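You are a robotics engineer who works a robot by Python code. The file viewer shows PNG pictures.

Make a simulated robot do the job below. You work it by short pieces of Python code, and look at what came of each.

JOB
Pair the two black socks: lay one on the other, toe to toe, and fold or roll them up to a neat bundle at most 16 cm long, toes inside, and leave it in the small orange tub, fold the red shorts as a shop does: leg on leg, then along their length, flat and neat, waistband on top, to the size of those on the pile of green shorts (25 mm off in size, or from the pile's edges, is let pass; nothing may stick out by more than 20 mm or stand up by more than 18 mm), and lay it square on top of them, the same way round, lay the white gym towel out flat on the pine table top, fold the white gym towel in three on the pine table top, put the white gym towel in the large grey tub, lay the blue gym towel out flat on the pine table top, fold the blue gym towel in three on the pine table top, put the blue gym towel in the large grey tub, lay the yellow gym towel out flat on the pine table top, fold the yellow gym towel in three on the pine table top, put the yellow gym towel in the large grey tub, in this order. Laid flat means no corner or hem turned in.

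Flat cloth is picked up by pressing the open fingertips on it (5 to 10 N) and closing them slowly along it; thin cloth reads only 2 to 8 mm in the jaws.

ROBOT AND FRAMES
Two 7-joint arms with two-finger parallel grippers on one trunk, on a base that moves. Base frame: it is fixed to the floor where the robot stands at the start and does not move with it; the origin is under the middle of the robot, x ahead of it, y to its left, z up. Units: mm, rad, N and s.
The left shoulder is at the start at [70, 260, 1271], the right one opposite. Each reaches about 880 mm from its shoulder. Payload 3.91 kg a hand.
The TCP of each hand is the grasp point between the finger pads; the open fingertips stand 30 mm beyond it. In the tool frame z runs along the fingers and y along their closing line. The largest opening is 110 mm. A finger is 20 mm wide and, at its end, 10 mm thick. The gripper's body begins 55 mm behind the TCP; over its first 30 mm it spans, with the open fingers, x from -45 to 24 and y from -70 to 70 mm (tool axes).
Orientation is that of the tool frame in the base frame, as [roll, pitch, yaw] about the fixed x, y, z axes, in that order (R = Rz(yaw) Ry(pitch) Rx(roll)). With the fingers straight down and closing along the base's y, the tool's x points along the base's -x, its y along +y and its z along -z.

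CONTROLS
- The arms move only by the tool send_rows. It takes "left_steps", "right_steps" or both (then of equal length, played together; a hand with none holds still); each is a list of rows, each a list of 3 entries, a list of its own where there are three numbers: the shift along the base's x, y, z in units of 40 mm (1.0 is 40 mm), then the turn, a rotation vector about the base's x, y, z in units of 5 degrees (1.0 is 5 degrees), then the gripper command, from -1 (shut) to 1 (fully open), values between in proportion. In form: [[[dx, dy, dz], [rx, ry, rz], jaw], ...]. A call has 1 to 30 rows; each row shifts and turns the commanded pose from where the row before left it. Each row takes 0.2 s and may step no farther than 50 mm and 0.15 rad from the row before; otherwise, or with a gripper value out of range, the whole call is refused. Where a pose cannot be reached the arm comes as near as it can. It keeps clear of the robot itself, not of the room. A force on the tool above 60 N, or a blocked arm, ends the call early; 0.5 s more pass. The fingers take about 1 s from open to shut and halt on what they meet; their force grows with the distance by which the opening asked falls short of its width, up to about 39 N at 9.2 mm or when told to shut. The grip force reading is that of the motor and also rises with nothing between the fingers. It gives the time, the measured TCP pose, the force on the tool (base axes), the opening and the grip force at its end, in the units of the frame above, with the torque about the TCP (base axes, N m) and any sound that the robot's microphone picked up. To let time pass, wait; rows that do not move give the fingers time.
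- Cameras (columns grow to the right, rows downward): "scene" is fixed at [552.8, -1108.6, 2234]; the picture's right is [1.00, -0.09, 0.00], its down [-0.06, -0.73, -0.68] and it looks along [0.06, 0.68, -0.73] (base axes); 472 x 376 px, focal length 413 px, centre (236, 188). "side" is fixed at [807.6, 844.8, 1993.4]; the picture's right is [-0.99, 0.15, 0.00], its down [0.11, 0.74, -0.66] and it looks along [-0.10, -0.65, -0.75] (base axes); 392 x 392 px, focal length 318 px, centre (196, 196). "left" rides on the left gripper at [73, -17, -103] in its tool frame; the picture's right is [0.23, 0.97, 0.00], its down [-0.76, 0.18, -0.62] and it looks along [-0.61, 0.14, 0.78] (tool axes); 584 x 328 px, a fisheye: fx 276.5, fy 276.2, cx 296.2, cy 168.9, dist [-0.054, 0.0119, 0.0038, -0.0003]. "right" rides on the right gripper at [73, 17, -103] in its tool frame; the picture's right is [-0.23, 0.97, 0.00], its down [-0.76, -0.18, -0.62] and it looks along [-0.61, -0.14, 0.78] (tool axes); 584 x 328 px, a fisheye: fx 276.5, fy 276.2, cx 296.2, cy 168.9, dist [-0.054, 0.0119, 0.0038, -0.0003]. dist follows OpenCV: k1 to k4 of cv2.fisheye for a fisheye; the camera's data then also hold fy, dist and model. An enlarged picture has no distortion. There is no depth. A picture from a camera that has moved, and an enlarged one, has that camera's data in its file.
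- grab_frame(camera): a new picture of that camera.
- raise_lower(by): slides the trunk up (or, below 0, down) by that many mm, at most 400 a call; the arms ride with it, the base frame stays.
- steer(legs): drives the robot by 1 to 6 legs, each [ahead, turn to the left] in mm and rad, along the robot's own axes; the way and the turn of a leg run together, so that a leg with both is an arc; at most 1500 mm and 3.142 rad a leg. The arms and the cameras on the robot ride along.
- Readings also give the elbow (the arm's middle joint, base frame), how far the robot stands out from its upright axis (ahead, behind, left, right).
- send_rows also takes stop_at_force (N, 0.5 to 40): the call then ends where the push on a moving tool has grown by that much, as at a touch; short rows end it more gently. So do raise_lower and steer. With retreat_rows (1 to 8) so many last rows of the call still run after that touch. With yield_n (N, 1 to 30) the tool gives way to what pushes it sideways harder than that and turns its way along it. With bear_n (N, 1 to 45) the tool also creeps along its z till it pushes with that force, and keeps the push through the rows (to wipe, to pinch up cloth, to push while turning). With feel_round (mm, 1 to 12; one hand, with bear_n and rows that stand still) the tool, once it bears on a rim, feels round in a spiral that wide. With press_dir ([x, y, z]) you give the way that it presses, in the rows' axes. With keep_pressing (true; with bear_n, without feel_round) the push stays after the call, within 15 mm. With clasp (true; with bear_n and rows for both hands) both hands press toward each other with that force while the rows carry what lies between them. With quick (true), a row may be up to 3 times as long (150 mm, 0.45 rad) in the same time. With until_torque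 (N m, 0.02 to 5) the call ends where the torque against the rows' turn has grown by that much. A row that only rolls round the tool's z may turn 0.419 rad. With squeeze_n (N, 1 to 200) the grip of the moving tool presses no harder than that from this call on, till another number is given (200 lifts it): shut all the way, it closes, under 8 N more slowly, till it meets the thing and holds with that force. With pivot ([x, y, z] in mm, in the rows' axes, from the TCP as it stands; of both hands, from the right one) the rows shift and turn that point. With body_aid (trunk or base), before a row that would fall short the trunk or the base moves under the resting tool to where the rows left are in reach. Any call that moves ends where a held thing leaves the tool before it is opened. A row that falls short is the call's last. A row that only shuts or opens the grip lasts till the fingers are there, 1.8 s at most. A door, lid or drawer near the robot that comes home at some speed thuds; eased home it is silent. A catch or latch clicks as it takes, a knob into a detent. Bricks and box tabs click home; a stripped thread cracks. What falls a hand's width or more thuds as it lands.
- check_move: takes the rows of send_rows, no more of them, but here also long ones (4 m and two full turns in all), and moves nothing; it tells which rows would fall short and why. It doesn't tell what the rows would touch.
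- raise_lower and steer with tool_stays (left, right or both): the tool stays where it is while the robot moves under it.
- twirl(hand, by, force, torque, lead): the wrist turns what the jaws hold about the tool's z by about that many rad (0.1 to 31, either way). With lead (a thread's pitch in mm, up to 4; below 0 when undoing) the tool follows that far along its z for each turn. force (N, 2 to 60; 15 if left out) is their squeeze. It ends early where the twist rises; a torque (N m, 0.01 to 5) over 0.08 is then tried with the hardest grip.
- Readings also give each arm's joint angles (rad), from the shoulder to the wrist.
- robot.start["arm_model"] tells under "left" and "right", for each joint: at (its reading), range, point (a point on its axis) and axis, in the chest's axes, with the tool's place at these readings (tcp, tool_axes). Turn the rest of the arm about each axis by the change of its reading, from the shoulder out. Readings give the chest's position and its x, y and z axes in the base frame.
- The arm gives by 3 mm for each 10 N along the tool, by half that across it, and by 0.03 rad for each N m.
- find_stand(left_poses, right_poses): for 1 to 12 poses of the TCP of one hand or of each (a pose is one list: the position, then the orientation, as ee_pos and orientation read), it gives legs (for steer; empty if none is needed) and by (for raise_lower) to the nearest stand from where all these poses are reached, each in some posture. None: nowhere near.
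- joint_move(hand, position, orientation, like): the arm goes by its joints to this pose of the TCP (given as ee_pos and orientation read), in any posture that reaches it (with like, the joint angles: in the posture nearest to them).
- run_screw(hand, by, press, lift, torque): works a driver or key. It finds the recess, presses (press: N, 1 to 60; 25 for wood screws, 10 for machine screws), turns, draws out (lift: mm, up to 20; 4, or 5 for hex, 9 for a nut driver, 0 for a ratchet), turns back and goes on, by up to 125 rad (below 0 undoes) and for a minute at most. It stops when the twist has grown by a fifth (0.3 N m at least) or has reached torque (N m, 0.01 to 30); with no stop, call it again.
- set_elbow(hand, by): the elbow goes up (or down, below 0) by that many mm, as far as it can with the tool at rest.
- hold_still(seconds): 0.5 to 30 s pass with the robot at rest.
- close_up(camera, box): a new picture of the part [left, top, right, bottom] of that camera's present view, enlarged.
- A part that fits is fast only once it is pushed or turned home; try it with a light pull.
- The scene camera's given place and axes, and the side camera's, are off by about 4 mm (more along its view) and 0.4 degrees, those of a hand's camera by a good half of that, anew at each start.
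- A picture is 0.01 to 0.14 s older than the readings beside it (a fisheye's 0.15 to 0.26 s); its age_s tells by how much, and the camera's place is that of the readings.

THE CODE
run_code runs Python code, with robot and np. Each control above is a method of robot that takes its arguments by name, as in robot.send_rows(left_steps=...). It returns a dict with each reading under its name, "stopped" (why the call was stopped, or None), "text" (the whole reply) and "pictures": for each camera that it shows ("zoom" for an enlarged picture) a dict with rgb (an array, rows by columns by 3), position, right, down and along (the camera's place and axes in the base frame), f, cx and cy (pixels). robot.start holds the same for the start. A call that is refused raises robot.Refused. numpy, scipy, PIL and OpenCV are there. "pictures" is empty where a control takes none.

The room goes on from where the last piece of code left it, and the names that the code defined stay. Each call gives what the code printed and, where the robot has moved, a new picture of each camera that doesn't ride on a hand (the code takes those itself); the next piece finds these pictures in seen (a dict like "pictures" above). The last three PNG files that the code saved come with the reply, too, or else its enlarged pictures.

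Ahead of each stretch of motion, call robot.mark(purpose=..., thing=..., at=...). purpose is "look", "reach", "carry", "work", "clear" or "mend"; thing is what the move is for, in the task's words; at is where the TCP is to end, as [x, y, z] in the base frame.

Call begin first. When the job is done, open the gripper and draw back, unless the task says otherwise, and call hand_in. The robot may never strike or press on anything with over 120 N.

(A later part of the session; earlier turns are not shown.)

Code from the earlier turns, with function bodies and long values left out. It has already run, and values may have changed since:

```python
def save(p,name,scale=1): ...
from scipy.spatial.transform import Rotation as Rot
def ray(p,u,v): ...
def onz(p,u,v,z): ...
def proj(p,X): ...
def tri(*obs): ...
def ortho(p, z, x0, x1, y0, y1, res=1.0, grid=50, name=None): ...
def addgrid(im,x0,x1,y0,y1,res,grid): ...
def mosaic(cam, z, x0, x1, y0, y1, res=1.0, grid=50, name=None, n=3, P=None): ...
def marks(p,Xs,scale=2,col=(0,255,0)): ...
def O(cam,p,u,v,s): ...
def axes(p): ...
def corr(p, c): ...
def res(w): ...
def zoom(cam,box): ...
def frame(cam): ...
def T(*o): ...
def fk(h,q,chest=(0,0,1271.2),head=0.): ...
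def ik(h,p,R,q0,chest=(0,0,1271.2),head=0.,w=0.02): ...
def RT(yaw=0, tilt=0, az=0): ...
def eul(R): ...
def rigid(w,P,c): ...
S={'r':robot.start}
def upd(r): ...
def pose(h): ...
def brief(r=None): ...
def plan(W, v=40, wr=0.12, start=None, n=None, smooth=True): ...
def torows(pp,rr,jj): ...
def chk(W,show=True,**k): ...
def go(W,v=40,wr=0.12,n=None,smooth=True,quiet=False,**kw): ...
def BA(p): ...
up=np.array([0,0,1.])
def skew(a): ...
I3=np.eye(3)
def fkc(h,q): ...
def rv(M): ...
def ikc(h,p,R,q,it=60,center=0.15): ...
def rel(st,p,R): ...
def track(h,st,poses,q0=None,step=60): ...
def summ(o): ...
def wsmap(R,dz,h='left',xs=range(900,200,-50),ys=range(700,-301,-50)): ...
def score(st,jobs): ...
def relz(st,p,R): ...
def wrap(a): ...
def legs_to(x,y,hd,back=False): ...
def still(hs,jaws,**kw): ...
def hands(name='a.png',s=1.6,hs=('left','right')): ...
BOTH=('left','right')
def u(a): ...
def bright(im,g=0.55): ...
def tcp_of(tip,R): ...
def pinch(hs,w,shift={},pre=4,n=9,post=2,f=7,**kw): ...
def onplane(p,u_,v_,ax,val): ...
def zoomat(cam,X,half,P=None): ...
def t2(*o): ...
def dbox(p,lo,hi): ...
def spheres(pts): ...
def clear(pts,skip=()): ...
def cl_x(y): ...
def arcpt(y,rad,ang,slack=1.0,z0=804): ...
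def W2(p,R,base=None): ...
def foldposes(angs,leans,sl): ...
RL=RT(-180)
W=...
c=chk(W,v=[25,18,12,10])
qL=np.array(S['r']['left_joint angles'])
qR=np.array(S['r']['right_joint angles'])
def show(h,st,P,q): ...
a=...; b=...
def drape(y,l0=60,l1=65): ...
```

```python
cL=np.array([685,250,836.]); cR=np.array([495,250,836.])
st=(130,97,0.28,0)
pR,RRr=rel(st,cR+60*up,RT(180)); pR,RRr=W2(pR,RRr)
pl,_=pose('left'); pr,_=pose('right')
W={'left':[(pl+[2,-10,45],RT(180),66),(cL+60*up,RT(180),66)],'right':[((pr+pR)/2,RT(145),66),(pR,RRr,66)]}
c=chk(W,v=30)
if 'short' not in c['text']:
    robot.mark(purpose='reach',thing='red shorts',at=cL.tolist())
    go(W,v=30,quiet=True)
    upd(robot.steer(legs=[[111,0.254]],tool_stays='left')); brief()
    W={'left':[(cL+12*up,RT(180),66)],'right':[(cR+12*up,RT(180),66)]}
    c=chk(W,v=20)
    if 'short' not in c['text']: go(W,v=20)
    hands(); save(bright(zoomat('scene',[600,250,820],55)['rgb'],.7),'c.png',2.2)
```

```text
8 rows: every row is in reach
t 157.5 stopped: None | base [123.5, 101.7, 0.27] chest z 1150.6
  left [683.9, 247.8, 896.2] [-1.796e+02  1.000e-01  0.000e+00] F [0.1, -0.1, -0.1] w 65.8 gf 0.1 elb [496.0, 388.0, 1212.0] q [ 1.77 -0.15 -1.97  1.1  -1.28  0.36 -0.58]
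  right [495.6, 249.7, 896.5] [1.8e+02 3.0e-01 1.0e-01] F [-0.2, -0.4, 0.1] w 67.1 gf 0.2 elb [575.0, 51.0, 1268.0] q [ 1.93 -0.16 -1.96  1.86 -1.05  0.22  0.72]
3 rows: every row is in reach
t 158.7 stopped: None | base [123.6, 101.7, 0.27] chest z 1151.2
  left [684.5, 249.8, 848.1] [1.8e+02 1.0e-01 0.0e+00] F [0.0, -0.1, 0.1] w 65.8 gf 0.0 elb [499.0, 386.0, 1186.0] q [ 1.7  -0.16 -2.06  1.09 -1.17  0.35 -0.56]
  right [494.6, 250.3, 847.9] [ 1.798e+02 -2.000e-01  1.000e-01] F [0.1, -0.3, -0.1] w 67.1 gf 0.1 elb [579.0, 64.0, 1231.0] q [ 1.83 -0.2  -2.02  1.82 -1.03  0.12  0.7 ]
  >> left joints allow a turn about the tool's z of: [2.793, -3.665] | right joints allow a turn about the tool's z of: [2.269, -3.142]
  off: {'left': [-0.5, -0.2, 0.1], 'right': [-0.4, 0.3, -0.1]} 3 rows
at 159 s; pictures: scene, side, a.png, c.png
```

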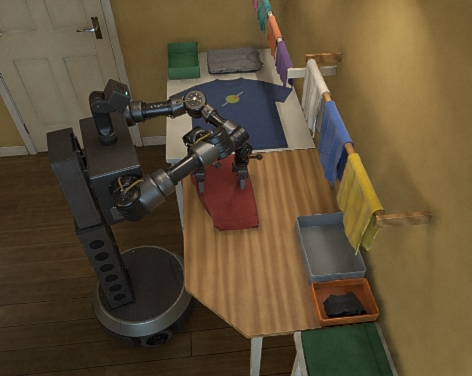

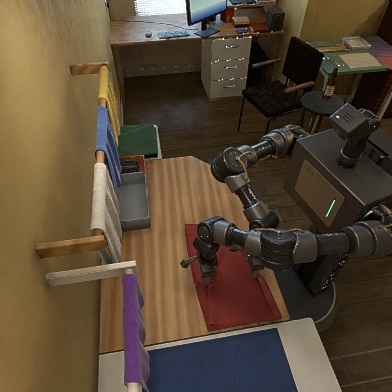

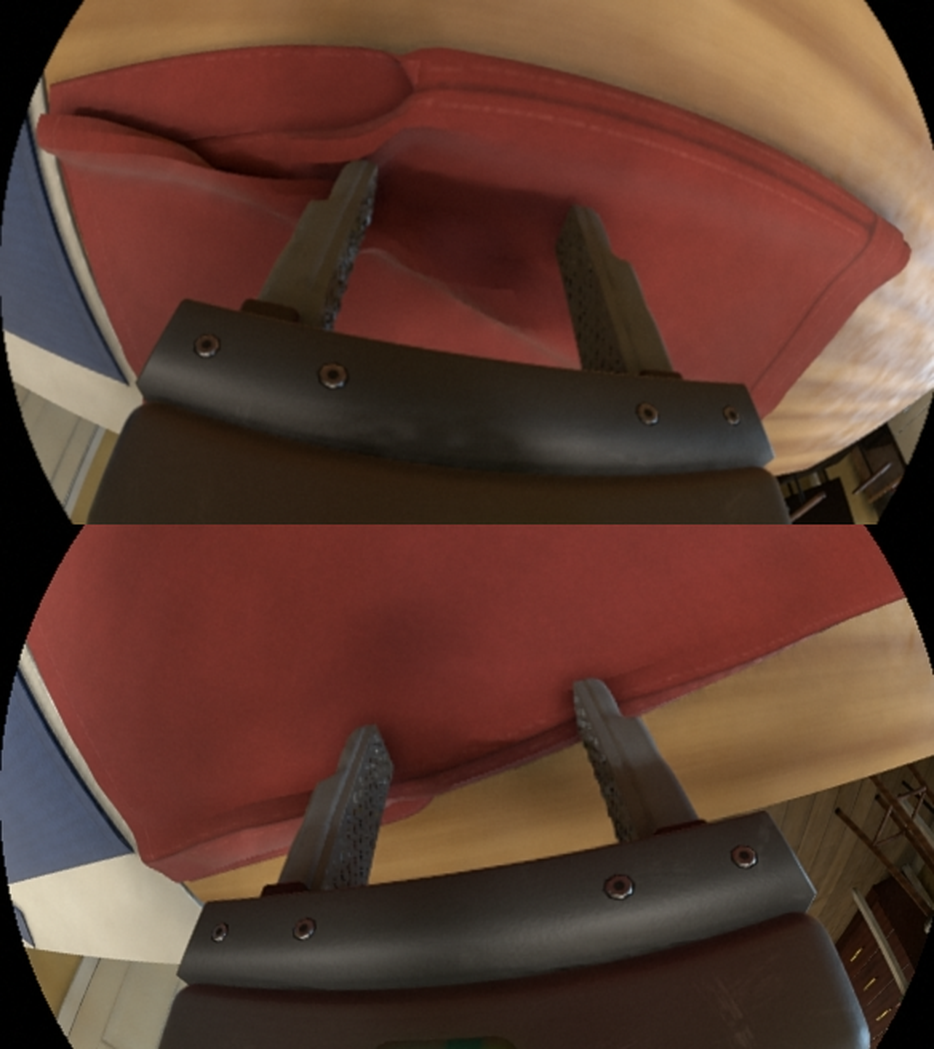

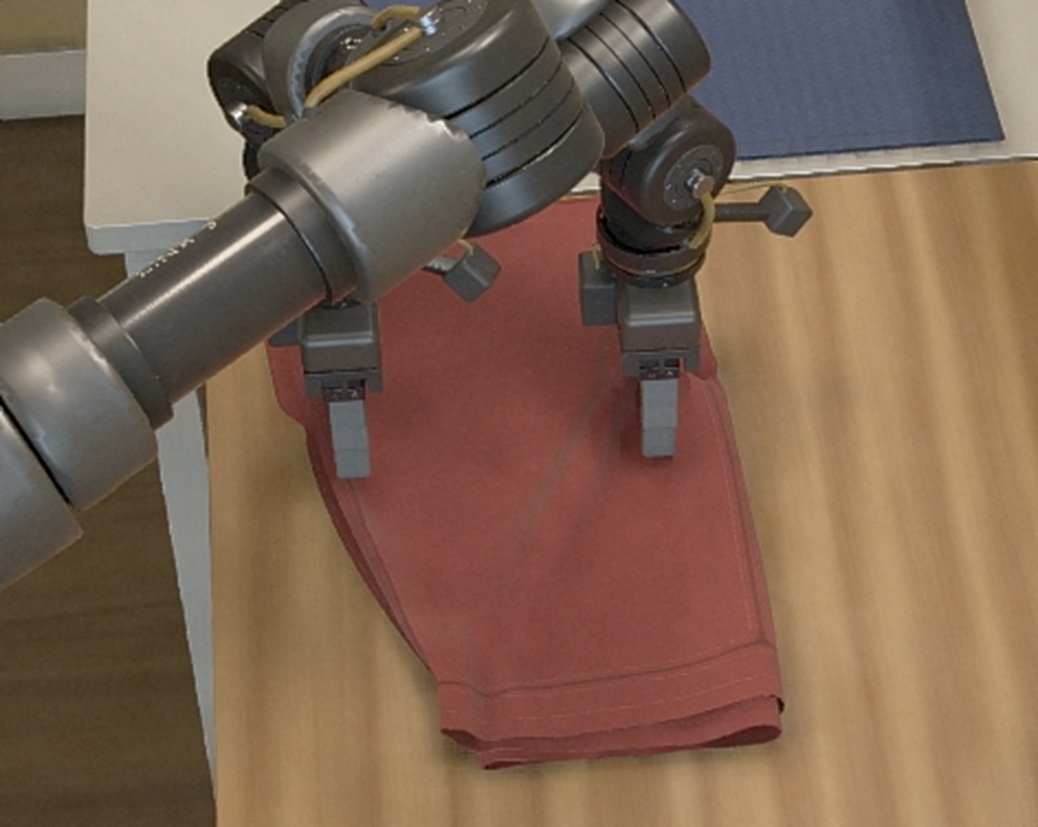

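```python
cL=np.array([690,252,836.]); cR=np.array([503,250,836.])
robot.mark(purpose='reach',thing='red shorts',at=cL.tolist())
go({'left':[(cL+5*up,RT(180),66)],'right':[(cR+5*up,RT(180),66)]},quiet=True)
still(BOTH,[66]*5+[61,56,51,46,41,36,31,26,0,0,0,0],bear_n=9)
hands(); save(bright(zoomat('scene',[600,250,820],55)['rgb'],.7),'c.png',2.2); save(bright(zoomat('side',[600,250,820],75)['rgb'],.7),'b.png',2.4)
```

```text
t 166.0 stopped: None | base [123.5, 101.7, 0.27] chest z 1151.2
  left [689.7, 251.0, 835.3] [-179.9   -0.2    0.3] F [-2.1, -1.2, 7.8] w 8.1 gf 30.7 elb [500.0, 380.0, 1174.0] q [ 1.67 -0.18 -2.08  1.04 -1.16  0.35 -0.58]
  right [503.5, 249.1, 834.8] [-1.797e+02 -1.000e-01 -2.000e-01] F [1.1, -0.9, 9.6] w 8.8 gf 34.3 elb [585.0, 60.0, 1219.0] q [ 1.79 -0.18 -2.05  1.79 -1.02  0.1   0.66]
  >> left joints allow a turn about the tool's z of: [2.793, -3.84] | right joints allow a turn about the tool's z of: [2.443, -3.142]
at 166 s; pictures: scene, side, a.png, c.png, b.png
```

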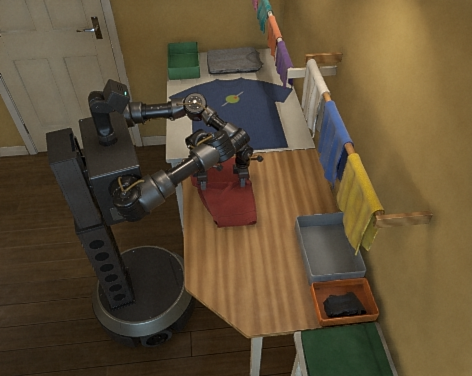

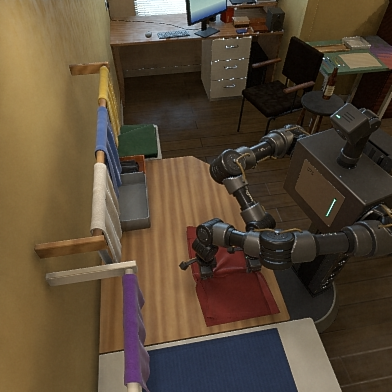

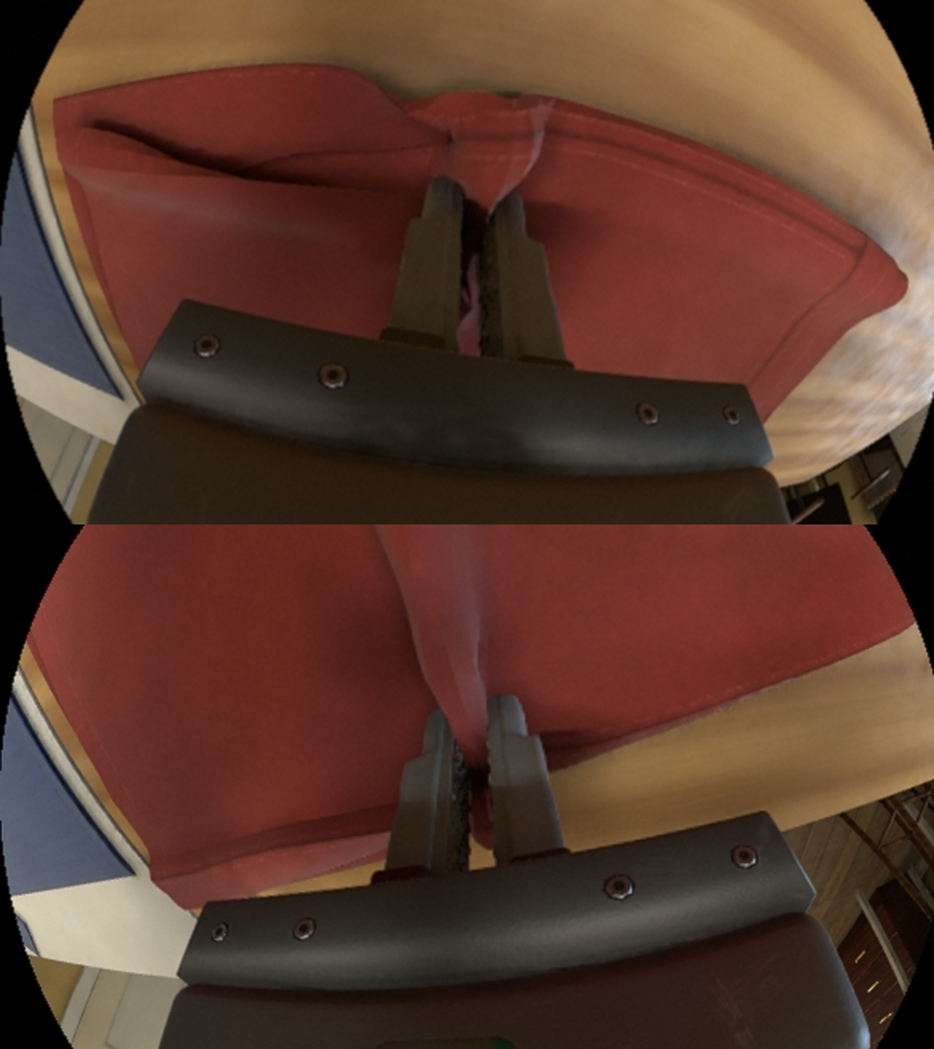

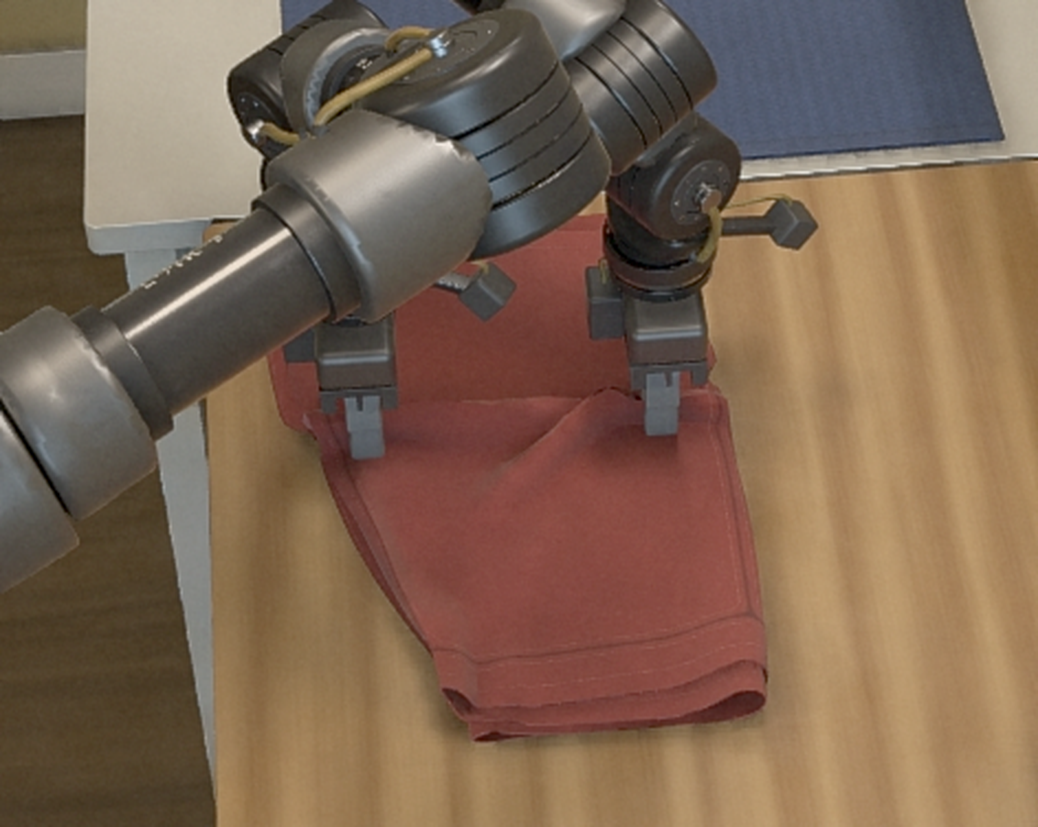

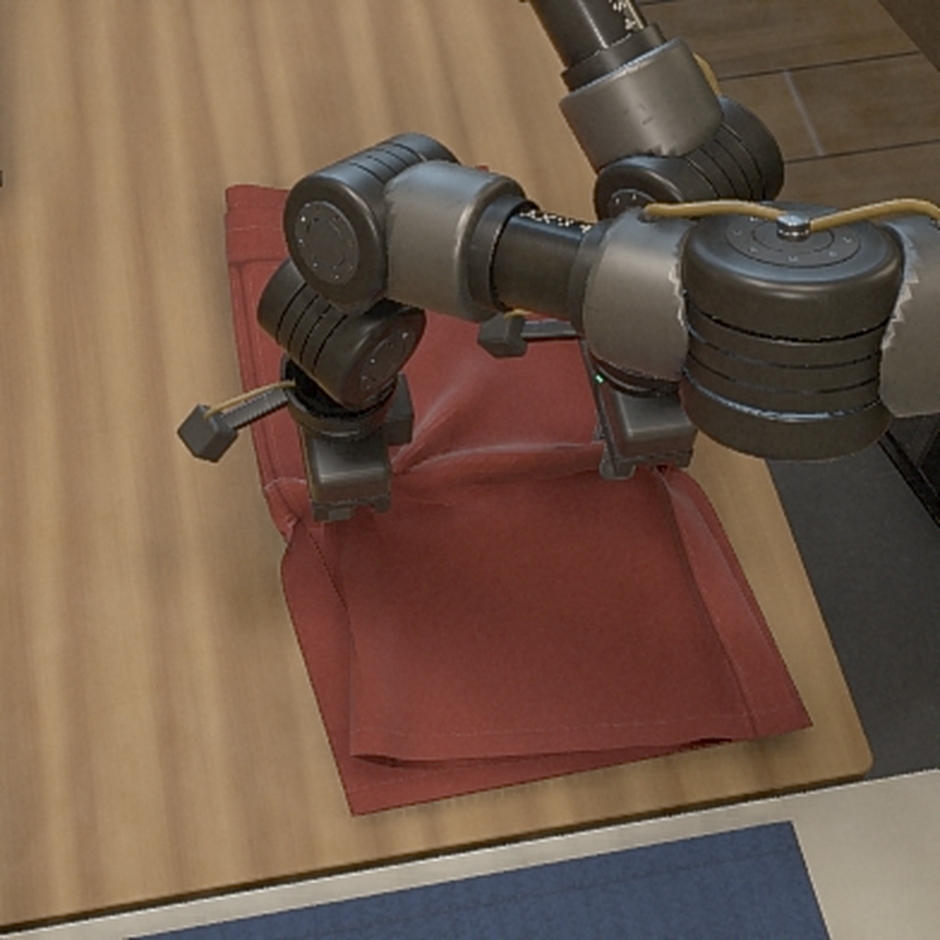

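```python
robot.mark(purpose='work',thing='red shorts',at=[692,252,1130])
W={'left':[(np.array([692,252,985.]),RT(180),0)],'right':[(np.array([501,250,985.]),RT(180),0)]}
c=chk(W,v=18)
if 'short' not in c['text']:
    go(W,v=18,quiet=True); upd(robot.raise_lower(by=140)); brief()
    hands(); save(bright(zoomat('scene',[600,250,980],55)['rgb'],.7),'c.png',2.2); save(bright(zoomat('side',[600,250,980],70)['rgb'],.7),'b.png',2.4)
```

```text
9 rows: every row is in reach
t 170.8 stopped: None | base [123.5, 101.7, 0.27] chest z 1290.3
  left [693.1, 253.3, 1119.0] [-179.9    0.3   -0.2] F [-3.1, -0.4, -1.2] w 8.1 gf 31.3 elb [480.0, 375.0, 1416.0] q [ 1.96 -0.18 -2.06  1.08 -1.26  0.6  -0.6 ]
  right [501.5, 250.3, 1120.4] [1.799e+02 1.000e-01 2.000e-01] F [3.6, -0.2, -1.3] w 8.3 gf 32.2 elb [560.0, 28.0, 1465.0] q [ 2.08 -0.11 -1.84  1.86 -1.11  0.4   0.7 ]
at 176 s; pictures: scene, side, a.png, c.png, b.png
```

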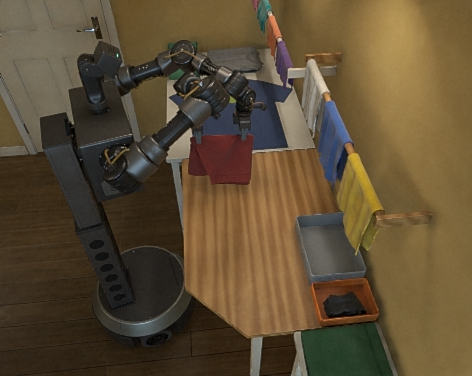

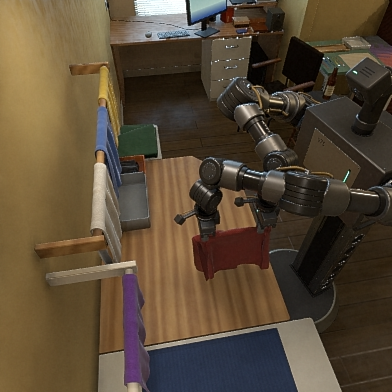

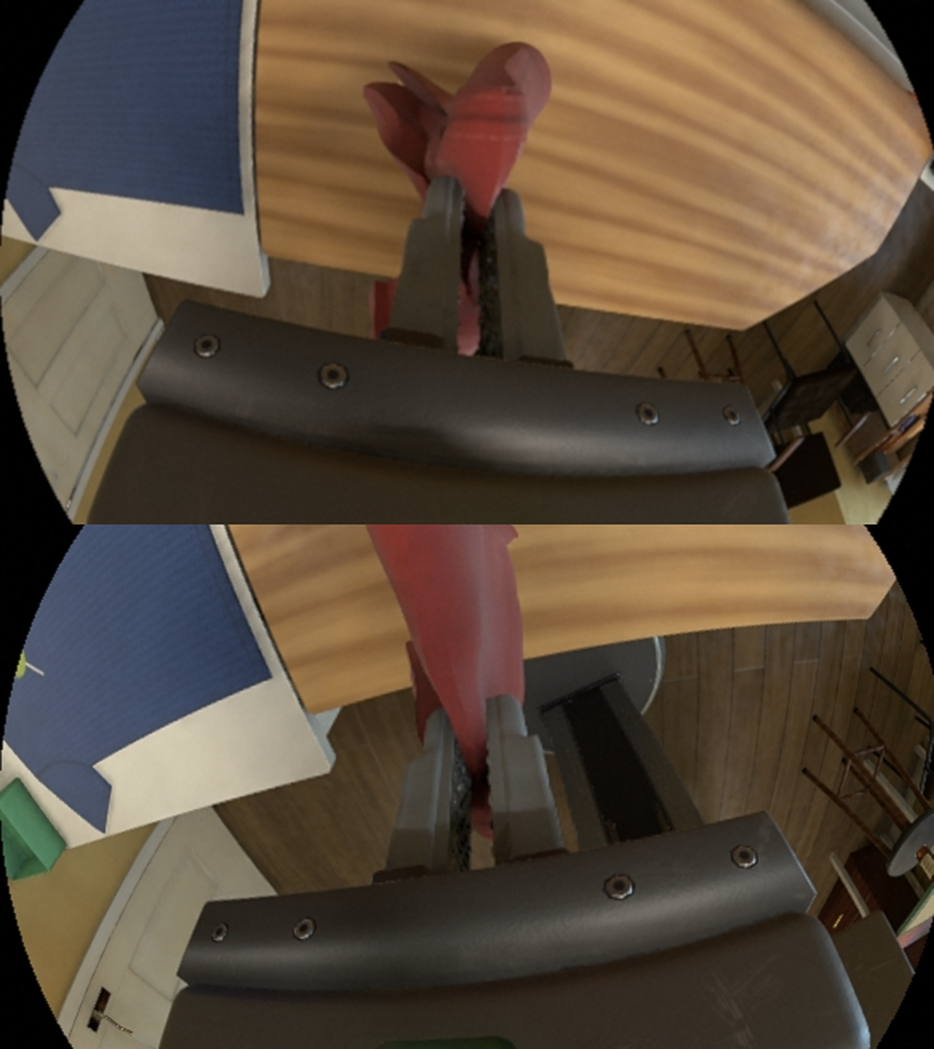

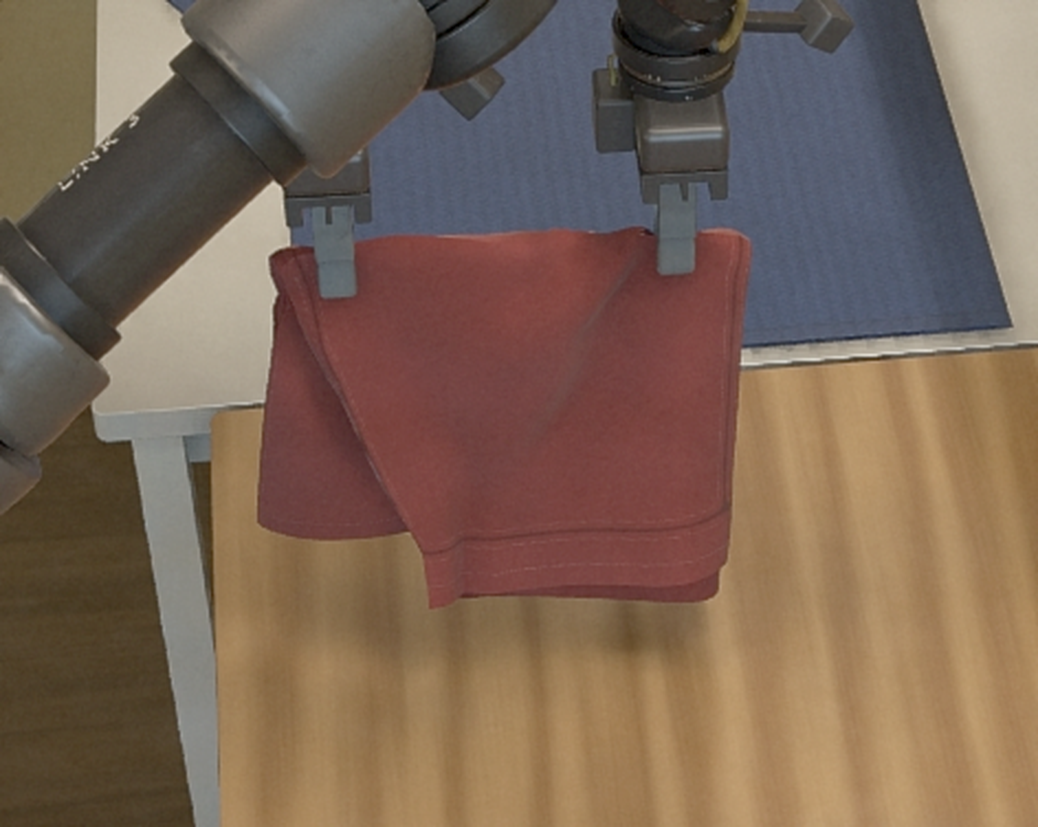

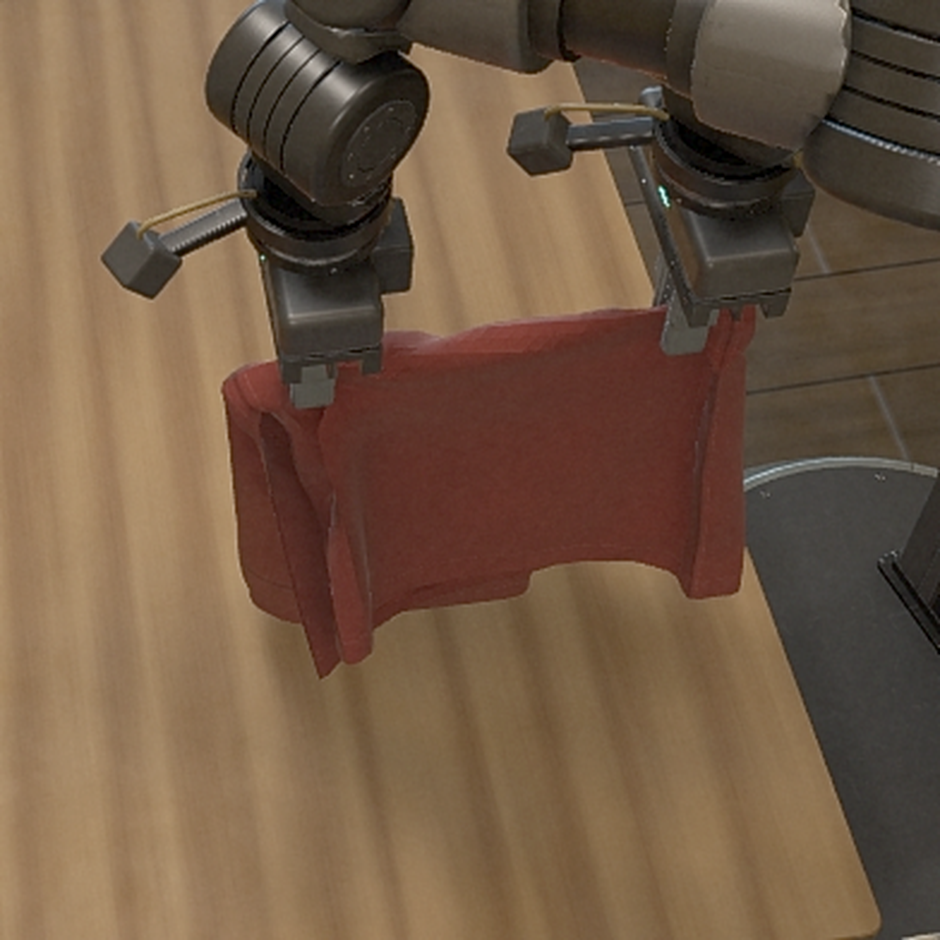

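```python
def pairpose(mid,ang,sep,lean,dz=0):
    # ang: direction from the right hand to the left (deg); fingers lean toward ang-90
    R=RT(180+ang,lean,ang-90); mid=np.array(mid,float)
    return (tcp_of(mid+u(ang)*sep/2,R),R),(tcp_of(mid-u(ang)*sep/2,R),R)
bx,by,bh=S['r']['robot x, y, heading']
m0=np.array([597,252,1090.]); m1=W2([540,0,1105],I3)[0]; a0=0.9; a1=90+np.degrees(bh)
W={'left':[],'right':[]}
for t_ in np.linspace(0,1,7)[1:]:
    l,r_=pairpose(m0+(m1-m0)*t_,a0+(a1-a0)*t_,186,max(0,(t_-0.4)/0.6)*35); W['left'].append(l); W['right'].append(r_)
c=chk(W,wr=0.1)
if 'short' not in c['text']:
    robot.mark(purpose='carry',thing='red shorts',at=[860,-531,860])
    go(W,wr=0.1)
    hands(); save(bright(zoomat('scene',[640,250,980],55)['rgb'],.7),'c.png',2.2); save(bright(zoomat('side',[640,250,980],70)['rgb'],.7),'b.png',2.4)
```

```text
24 rows: every row is in reach
t 182.0 stopped: None | base [123.5, 101.7, 0.27] chest z 1291.0
  left [602.8, 330.5, 1131.1] [144.9  -0.2 105.6] F [0.1, 0.8, -1.1] w 7.0 gf 28.3 elb [434.0, 485.0, 1474.0] q [ 2.11  0.14 -2.01  2.14 -1.22 -0.3   1.96]
  right [651.8, 151.9, 1129.8] [144.7   0.  105.1] F [0.1, 0.1, -0.8] w 6.2 gf 24.4 elb [561.0, -46.0, 1511.0] q [ 2.24  0.07 -2.2   2.16 -1.01 -0.28 -1.14]
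  >> left joints allow a turn about the tool's z of: [4.887, -1.047] | right joints allow a turn about the tool's z of: [4.189, -1.92]
  off: {'left': [0.3, -0.3, 1.5], 'right': [-0.4, 0.4, 0.2]} 24 rows
at 184 s; pictures: scene, side, a.png, c.png, b.png
```

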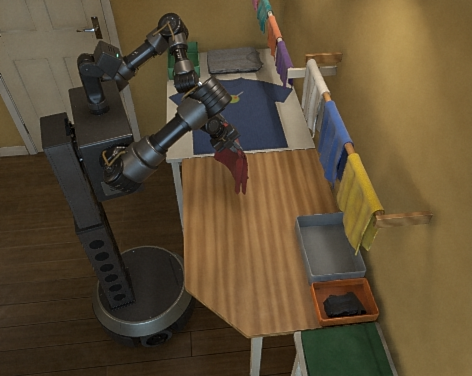

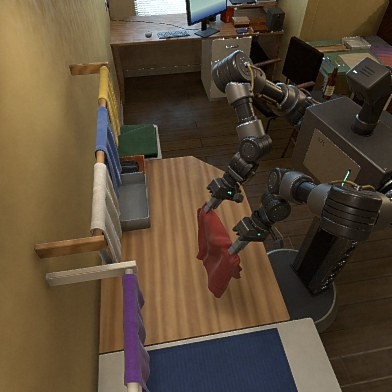

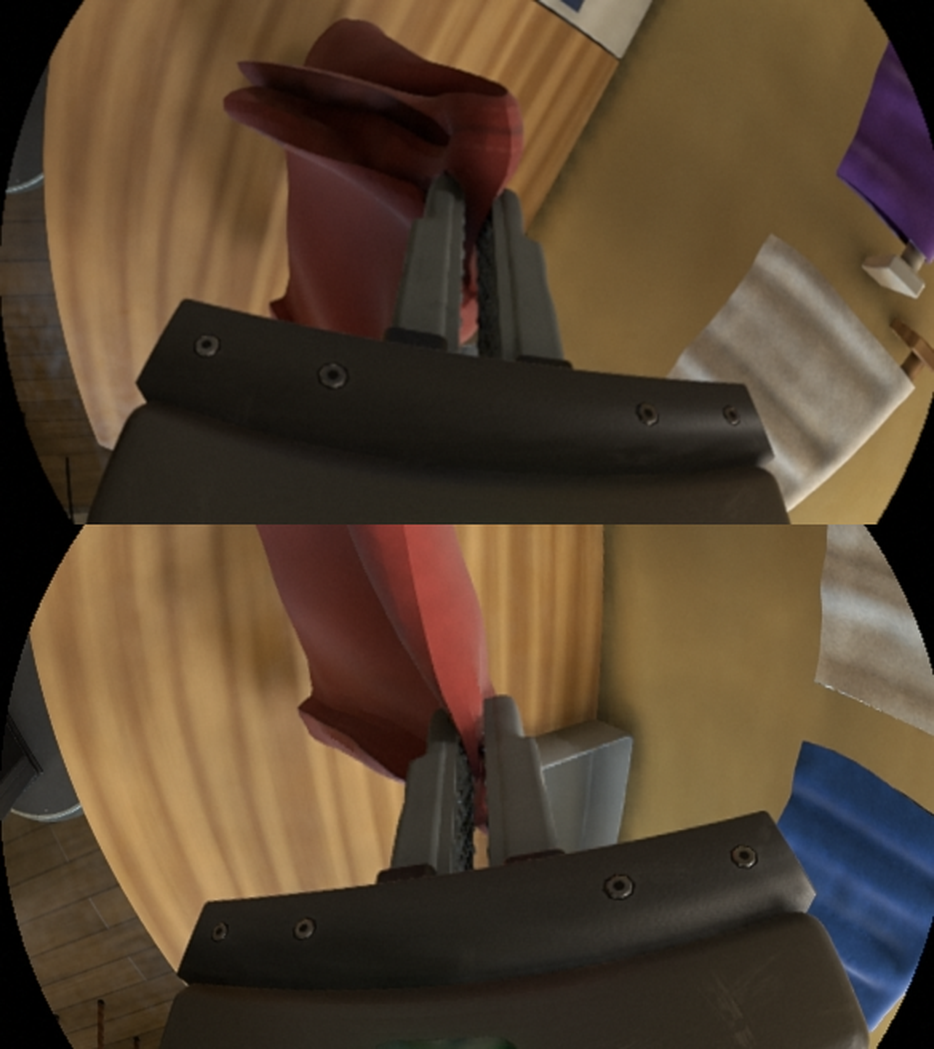

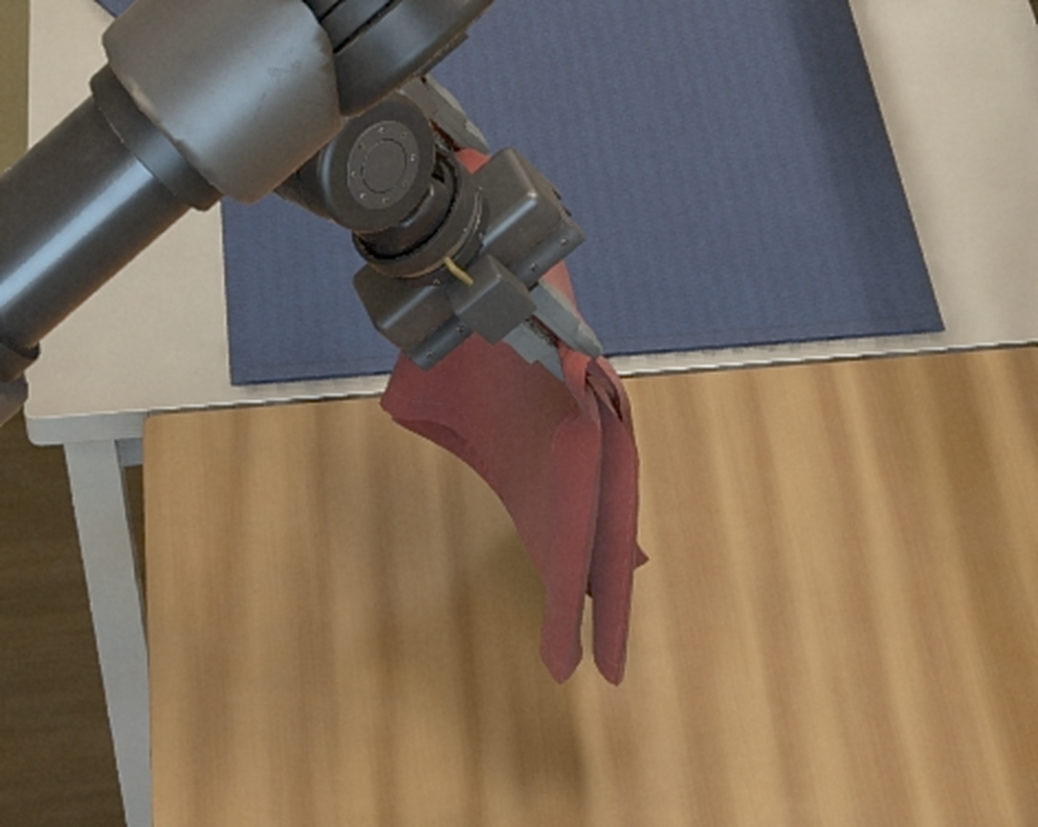

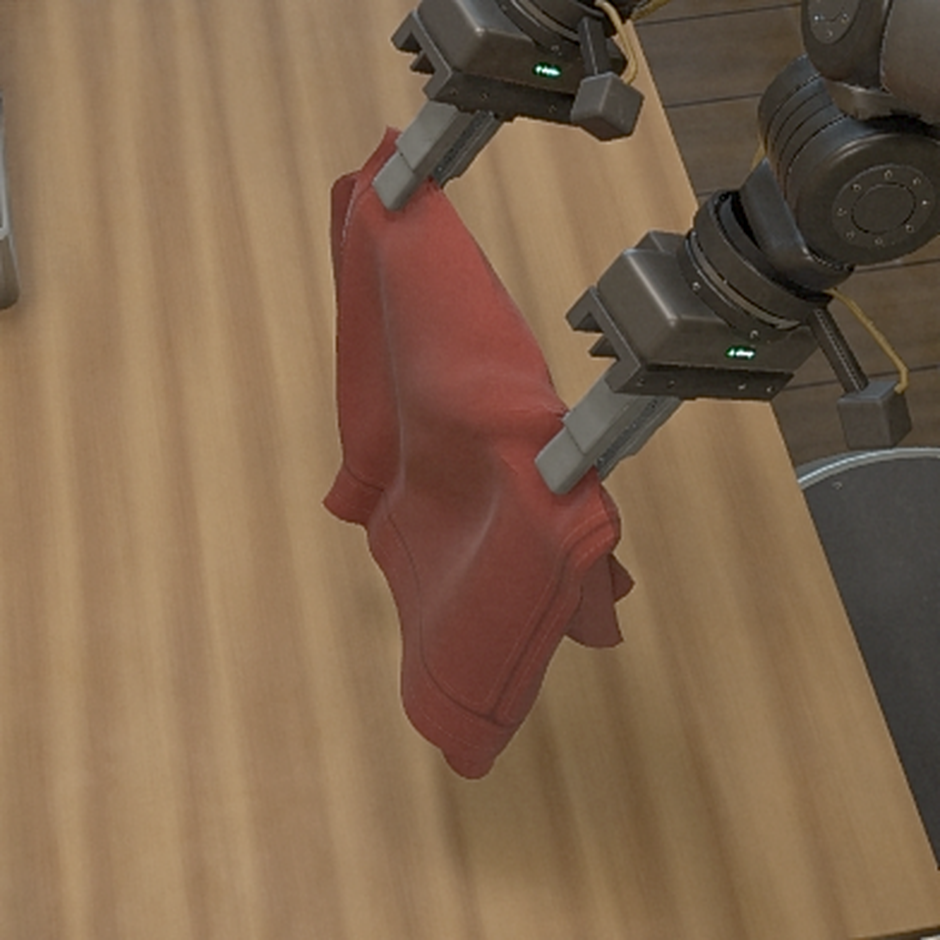

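```python
Zc=zoomat('scene',[640,250,980],55); Zd=zoomat('side',[640,250,980],70); P1=frame('left'); P2=frame('right')
pl,Rl=pose('left'); tipL=pl+30*Rl[:,2]; Rb=Rot.from_euler('z',S['r']['robot x, y, heading'][2]).as_matrix()
def loc(*o):
    X,e=tri(*[(p,a/s,b/s) for p,a,b,s in o]); return (Rb.T@(X-tipL)).round(),np.round(e,1)
print('inner hem, outer leg',loc((Zd,633,585,2.4),(P1,225,101,1.6),(Zc,382,405,2.2)))
print('inner hem, inner leg',loc((Zd,621,644,2.4),(P1,238,64,1.6)))
print('waist seam corner',loc((Zd,472,778,2.4),(P1,345,19,1.6)))
print('waist outer corner',loc((Zd,324,500,2.4),(Zc,648,560,2.2)))
print('outer hem, outer leg',loc((Zc,560,682,2.2),(P2,299,186,1.6)))
print('outer hem, inner leg',loc((Zc,617,683,2.2),(Zd,336,180,2.4)))
print('fold seam end',loc((Zd,612,535,2.4),(P1,510,100,1.6)))
print('fold outer end',loc((Zd,392,128,2.4),(Zc,575,375,2.2)))
B=zoom('left',[0,100,140,240]); save(bright(B['rgb'],.7),'a.png',1.8)
B2=zoom('right',[0,100,140,240]); save(bright(B2['rgb'],.7),'b.png',1.8)
```

```text
inner hem, outer leg (array([ -65.,  -11., -166.]), array([2.8, 2.9, 0.4]))
inner hem, inner leg (array([ -54.,    2., -205.]), array([2.5, 2.5]))
waist seam corner (array([  42.,   21., -259.]), array([0.8, 0.8]))
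waist outer corner (array([  57., -149., -213.]), array([0.2, 0.2]))
outer hem, outer leg (array([ -31., -225., -212.]), array([2.9, 2.9]))
outer hem, inner leg (array([ -23., -306., -132.]), array([2.2, 2.2]))
fold seam end (array([-5., 40.,  8.]), array([0.6, 0.6]))
fold outer end (array([ -14., -217.,   17.]), array([1.7, 1.7]))
at 184 s; pictures: a.png, b.png
```

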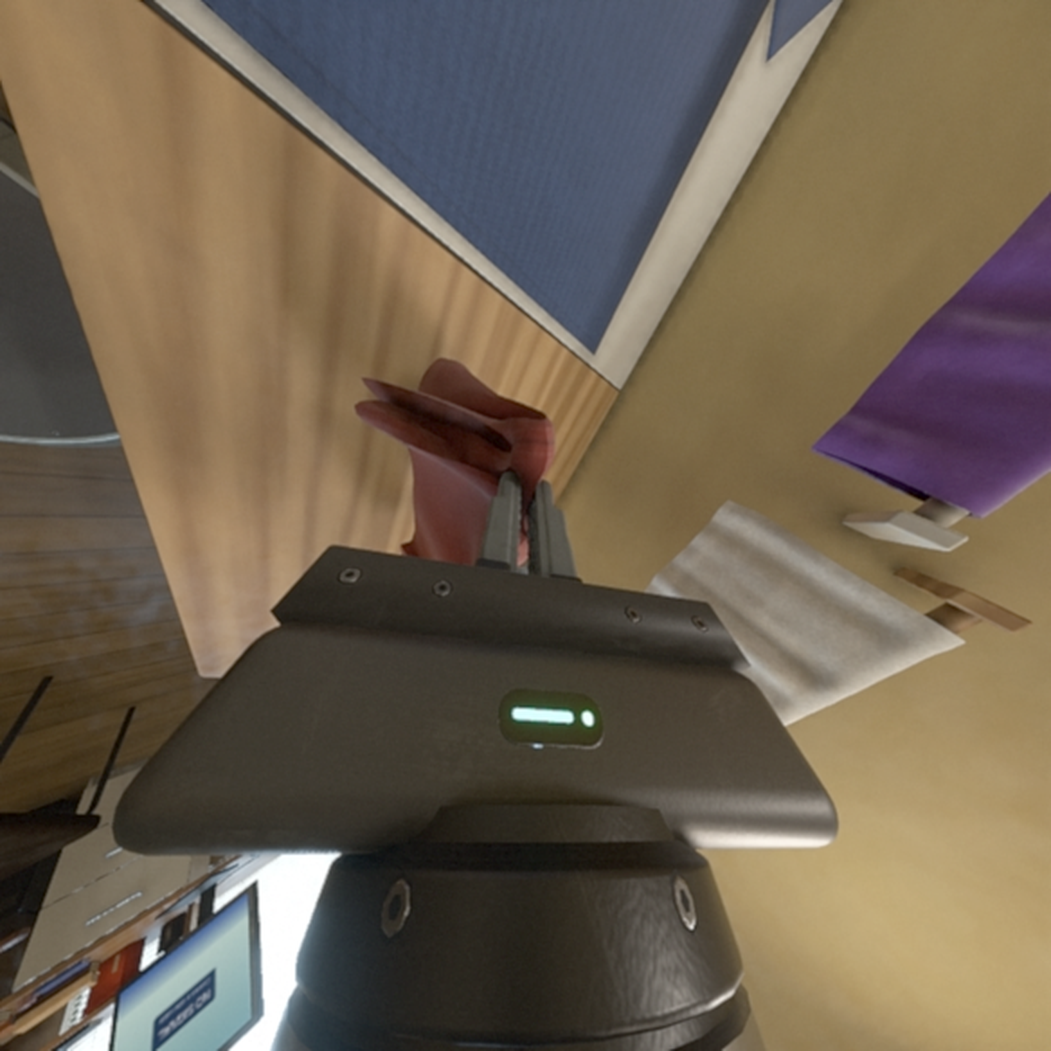

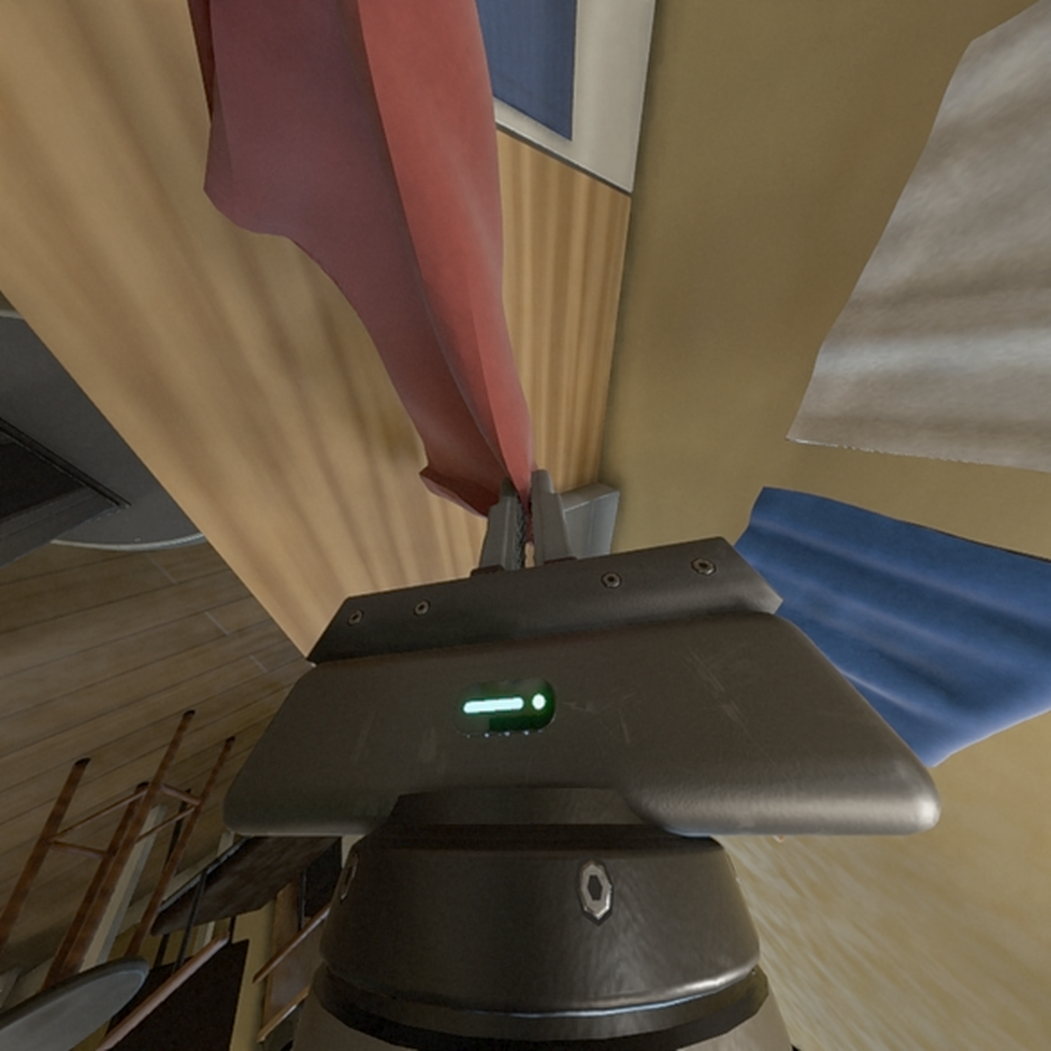

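```python
L=legs_to(255,-632,0.02); print(L)
robot.mark(purpose='carry',thing='red shorts',at=[778,-531,1130])
upd(robot.steer(legs=L)); brief()
hands(); save(bright(zoomat('side',[880,-630,950],45)['rgb'],.7),'b.png',2.4)
```

```text
[[0.0, -1.6634507113974941], [745.3911322252231, 0.0], [0.0, 1.413450711397494]]
t 195.5 stopped: None | base [262.5, -626.2, 0.037] chest z 1291.0
  left [783.4, -521.9, 1131.4] [ 1.447e+02 -1.000e-01  9.160e+01] F [0.2, 1.1, -1.2] w 6.5 gf 25.4 elb [657.0, -330.0, 1473.1] q [ 2.11  0.14 -2.01  2.14 -1.23 -0.3   1.96]
  right [787.5, -707.2, 1130.0] [ 1.45e+02 -1.00e-01  9.15e+01] F [-0.4, -0.2, -0.9] w 6.0 gf 24.1 elb [652.0, -880.0, 1510.0] q [ 2.23  0.07 -2.19  2.16 -1.01 -0.28 -1.15]
at 196 s; pictures: scene, side, a.png, b.png
```

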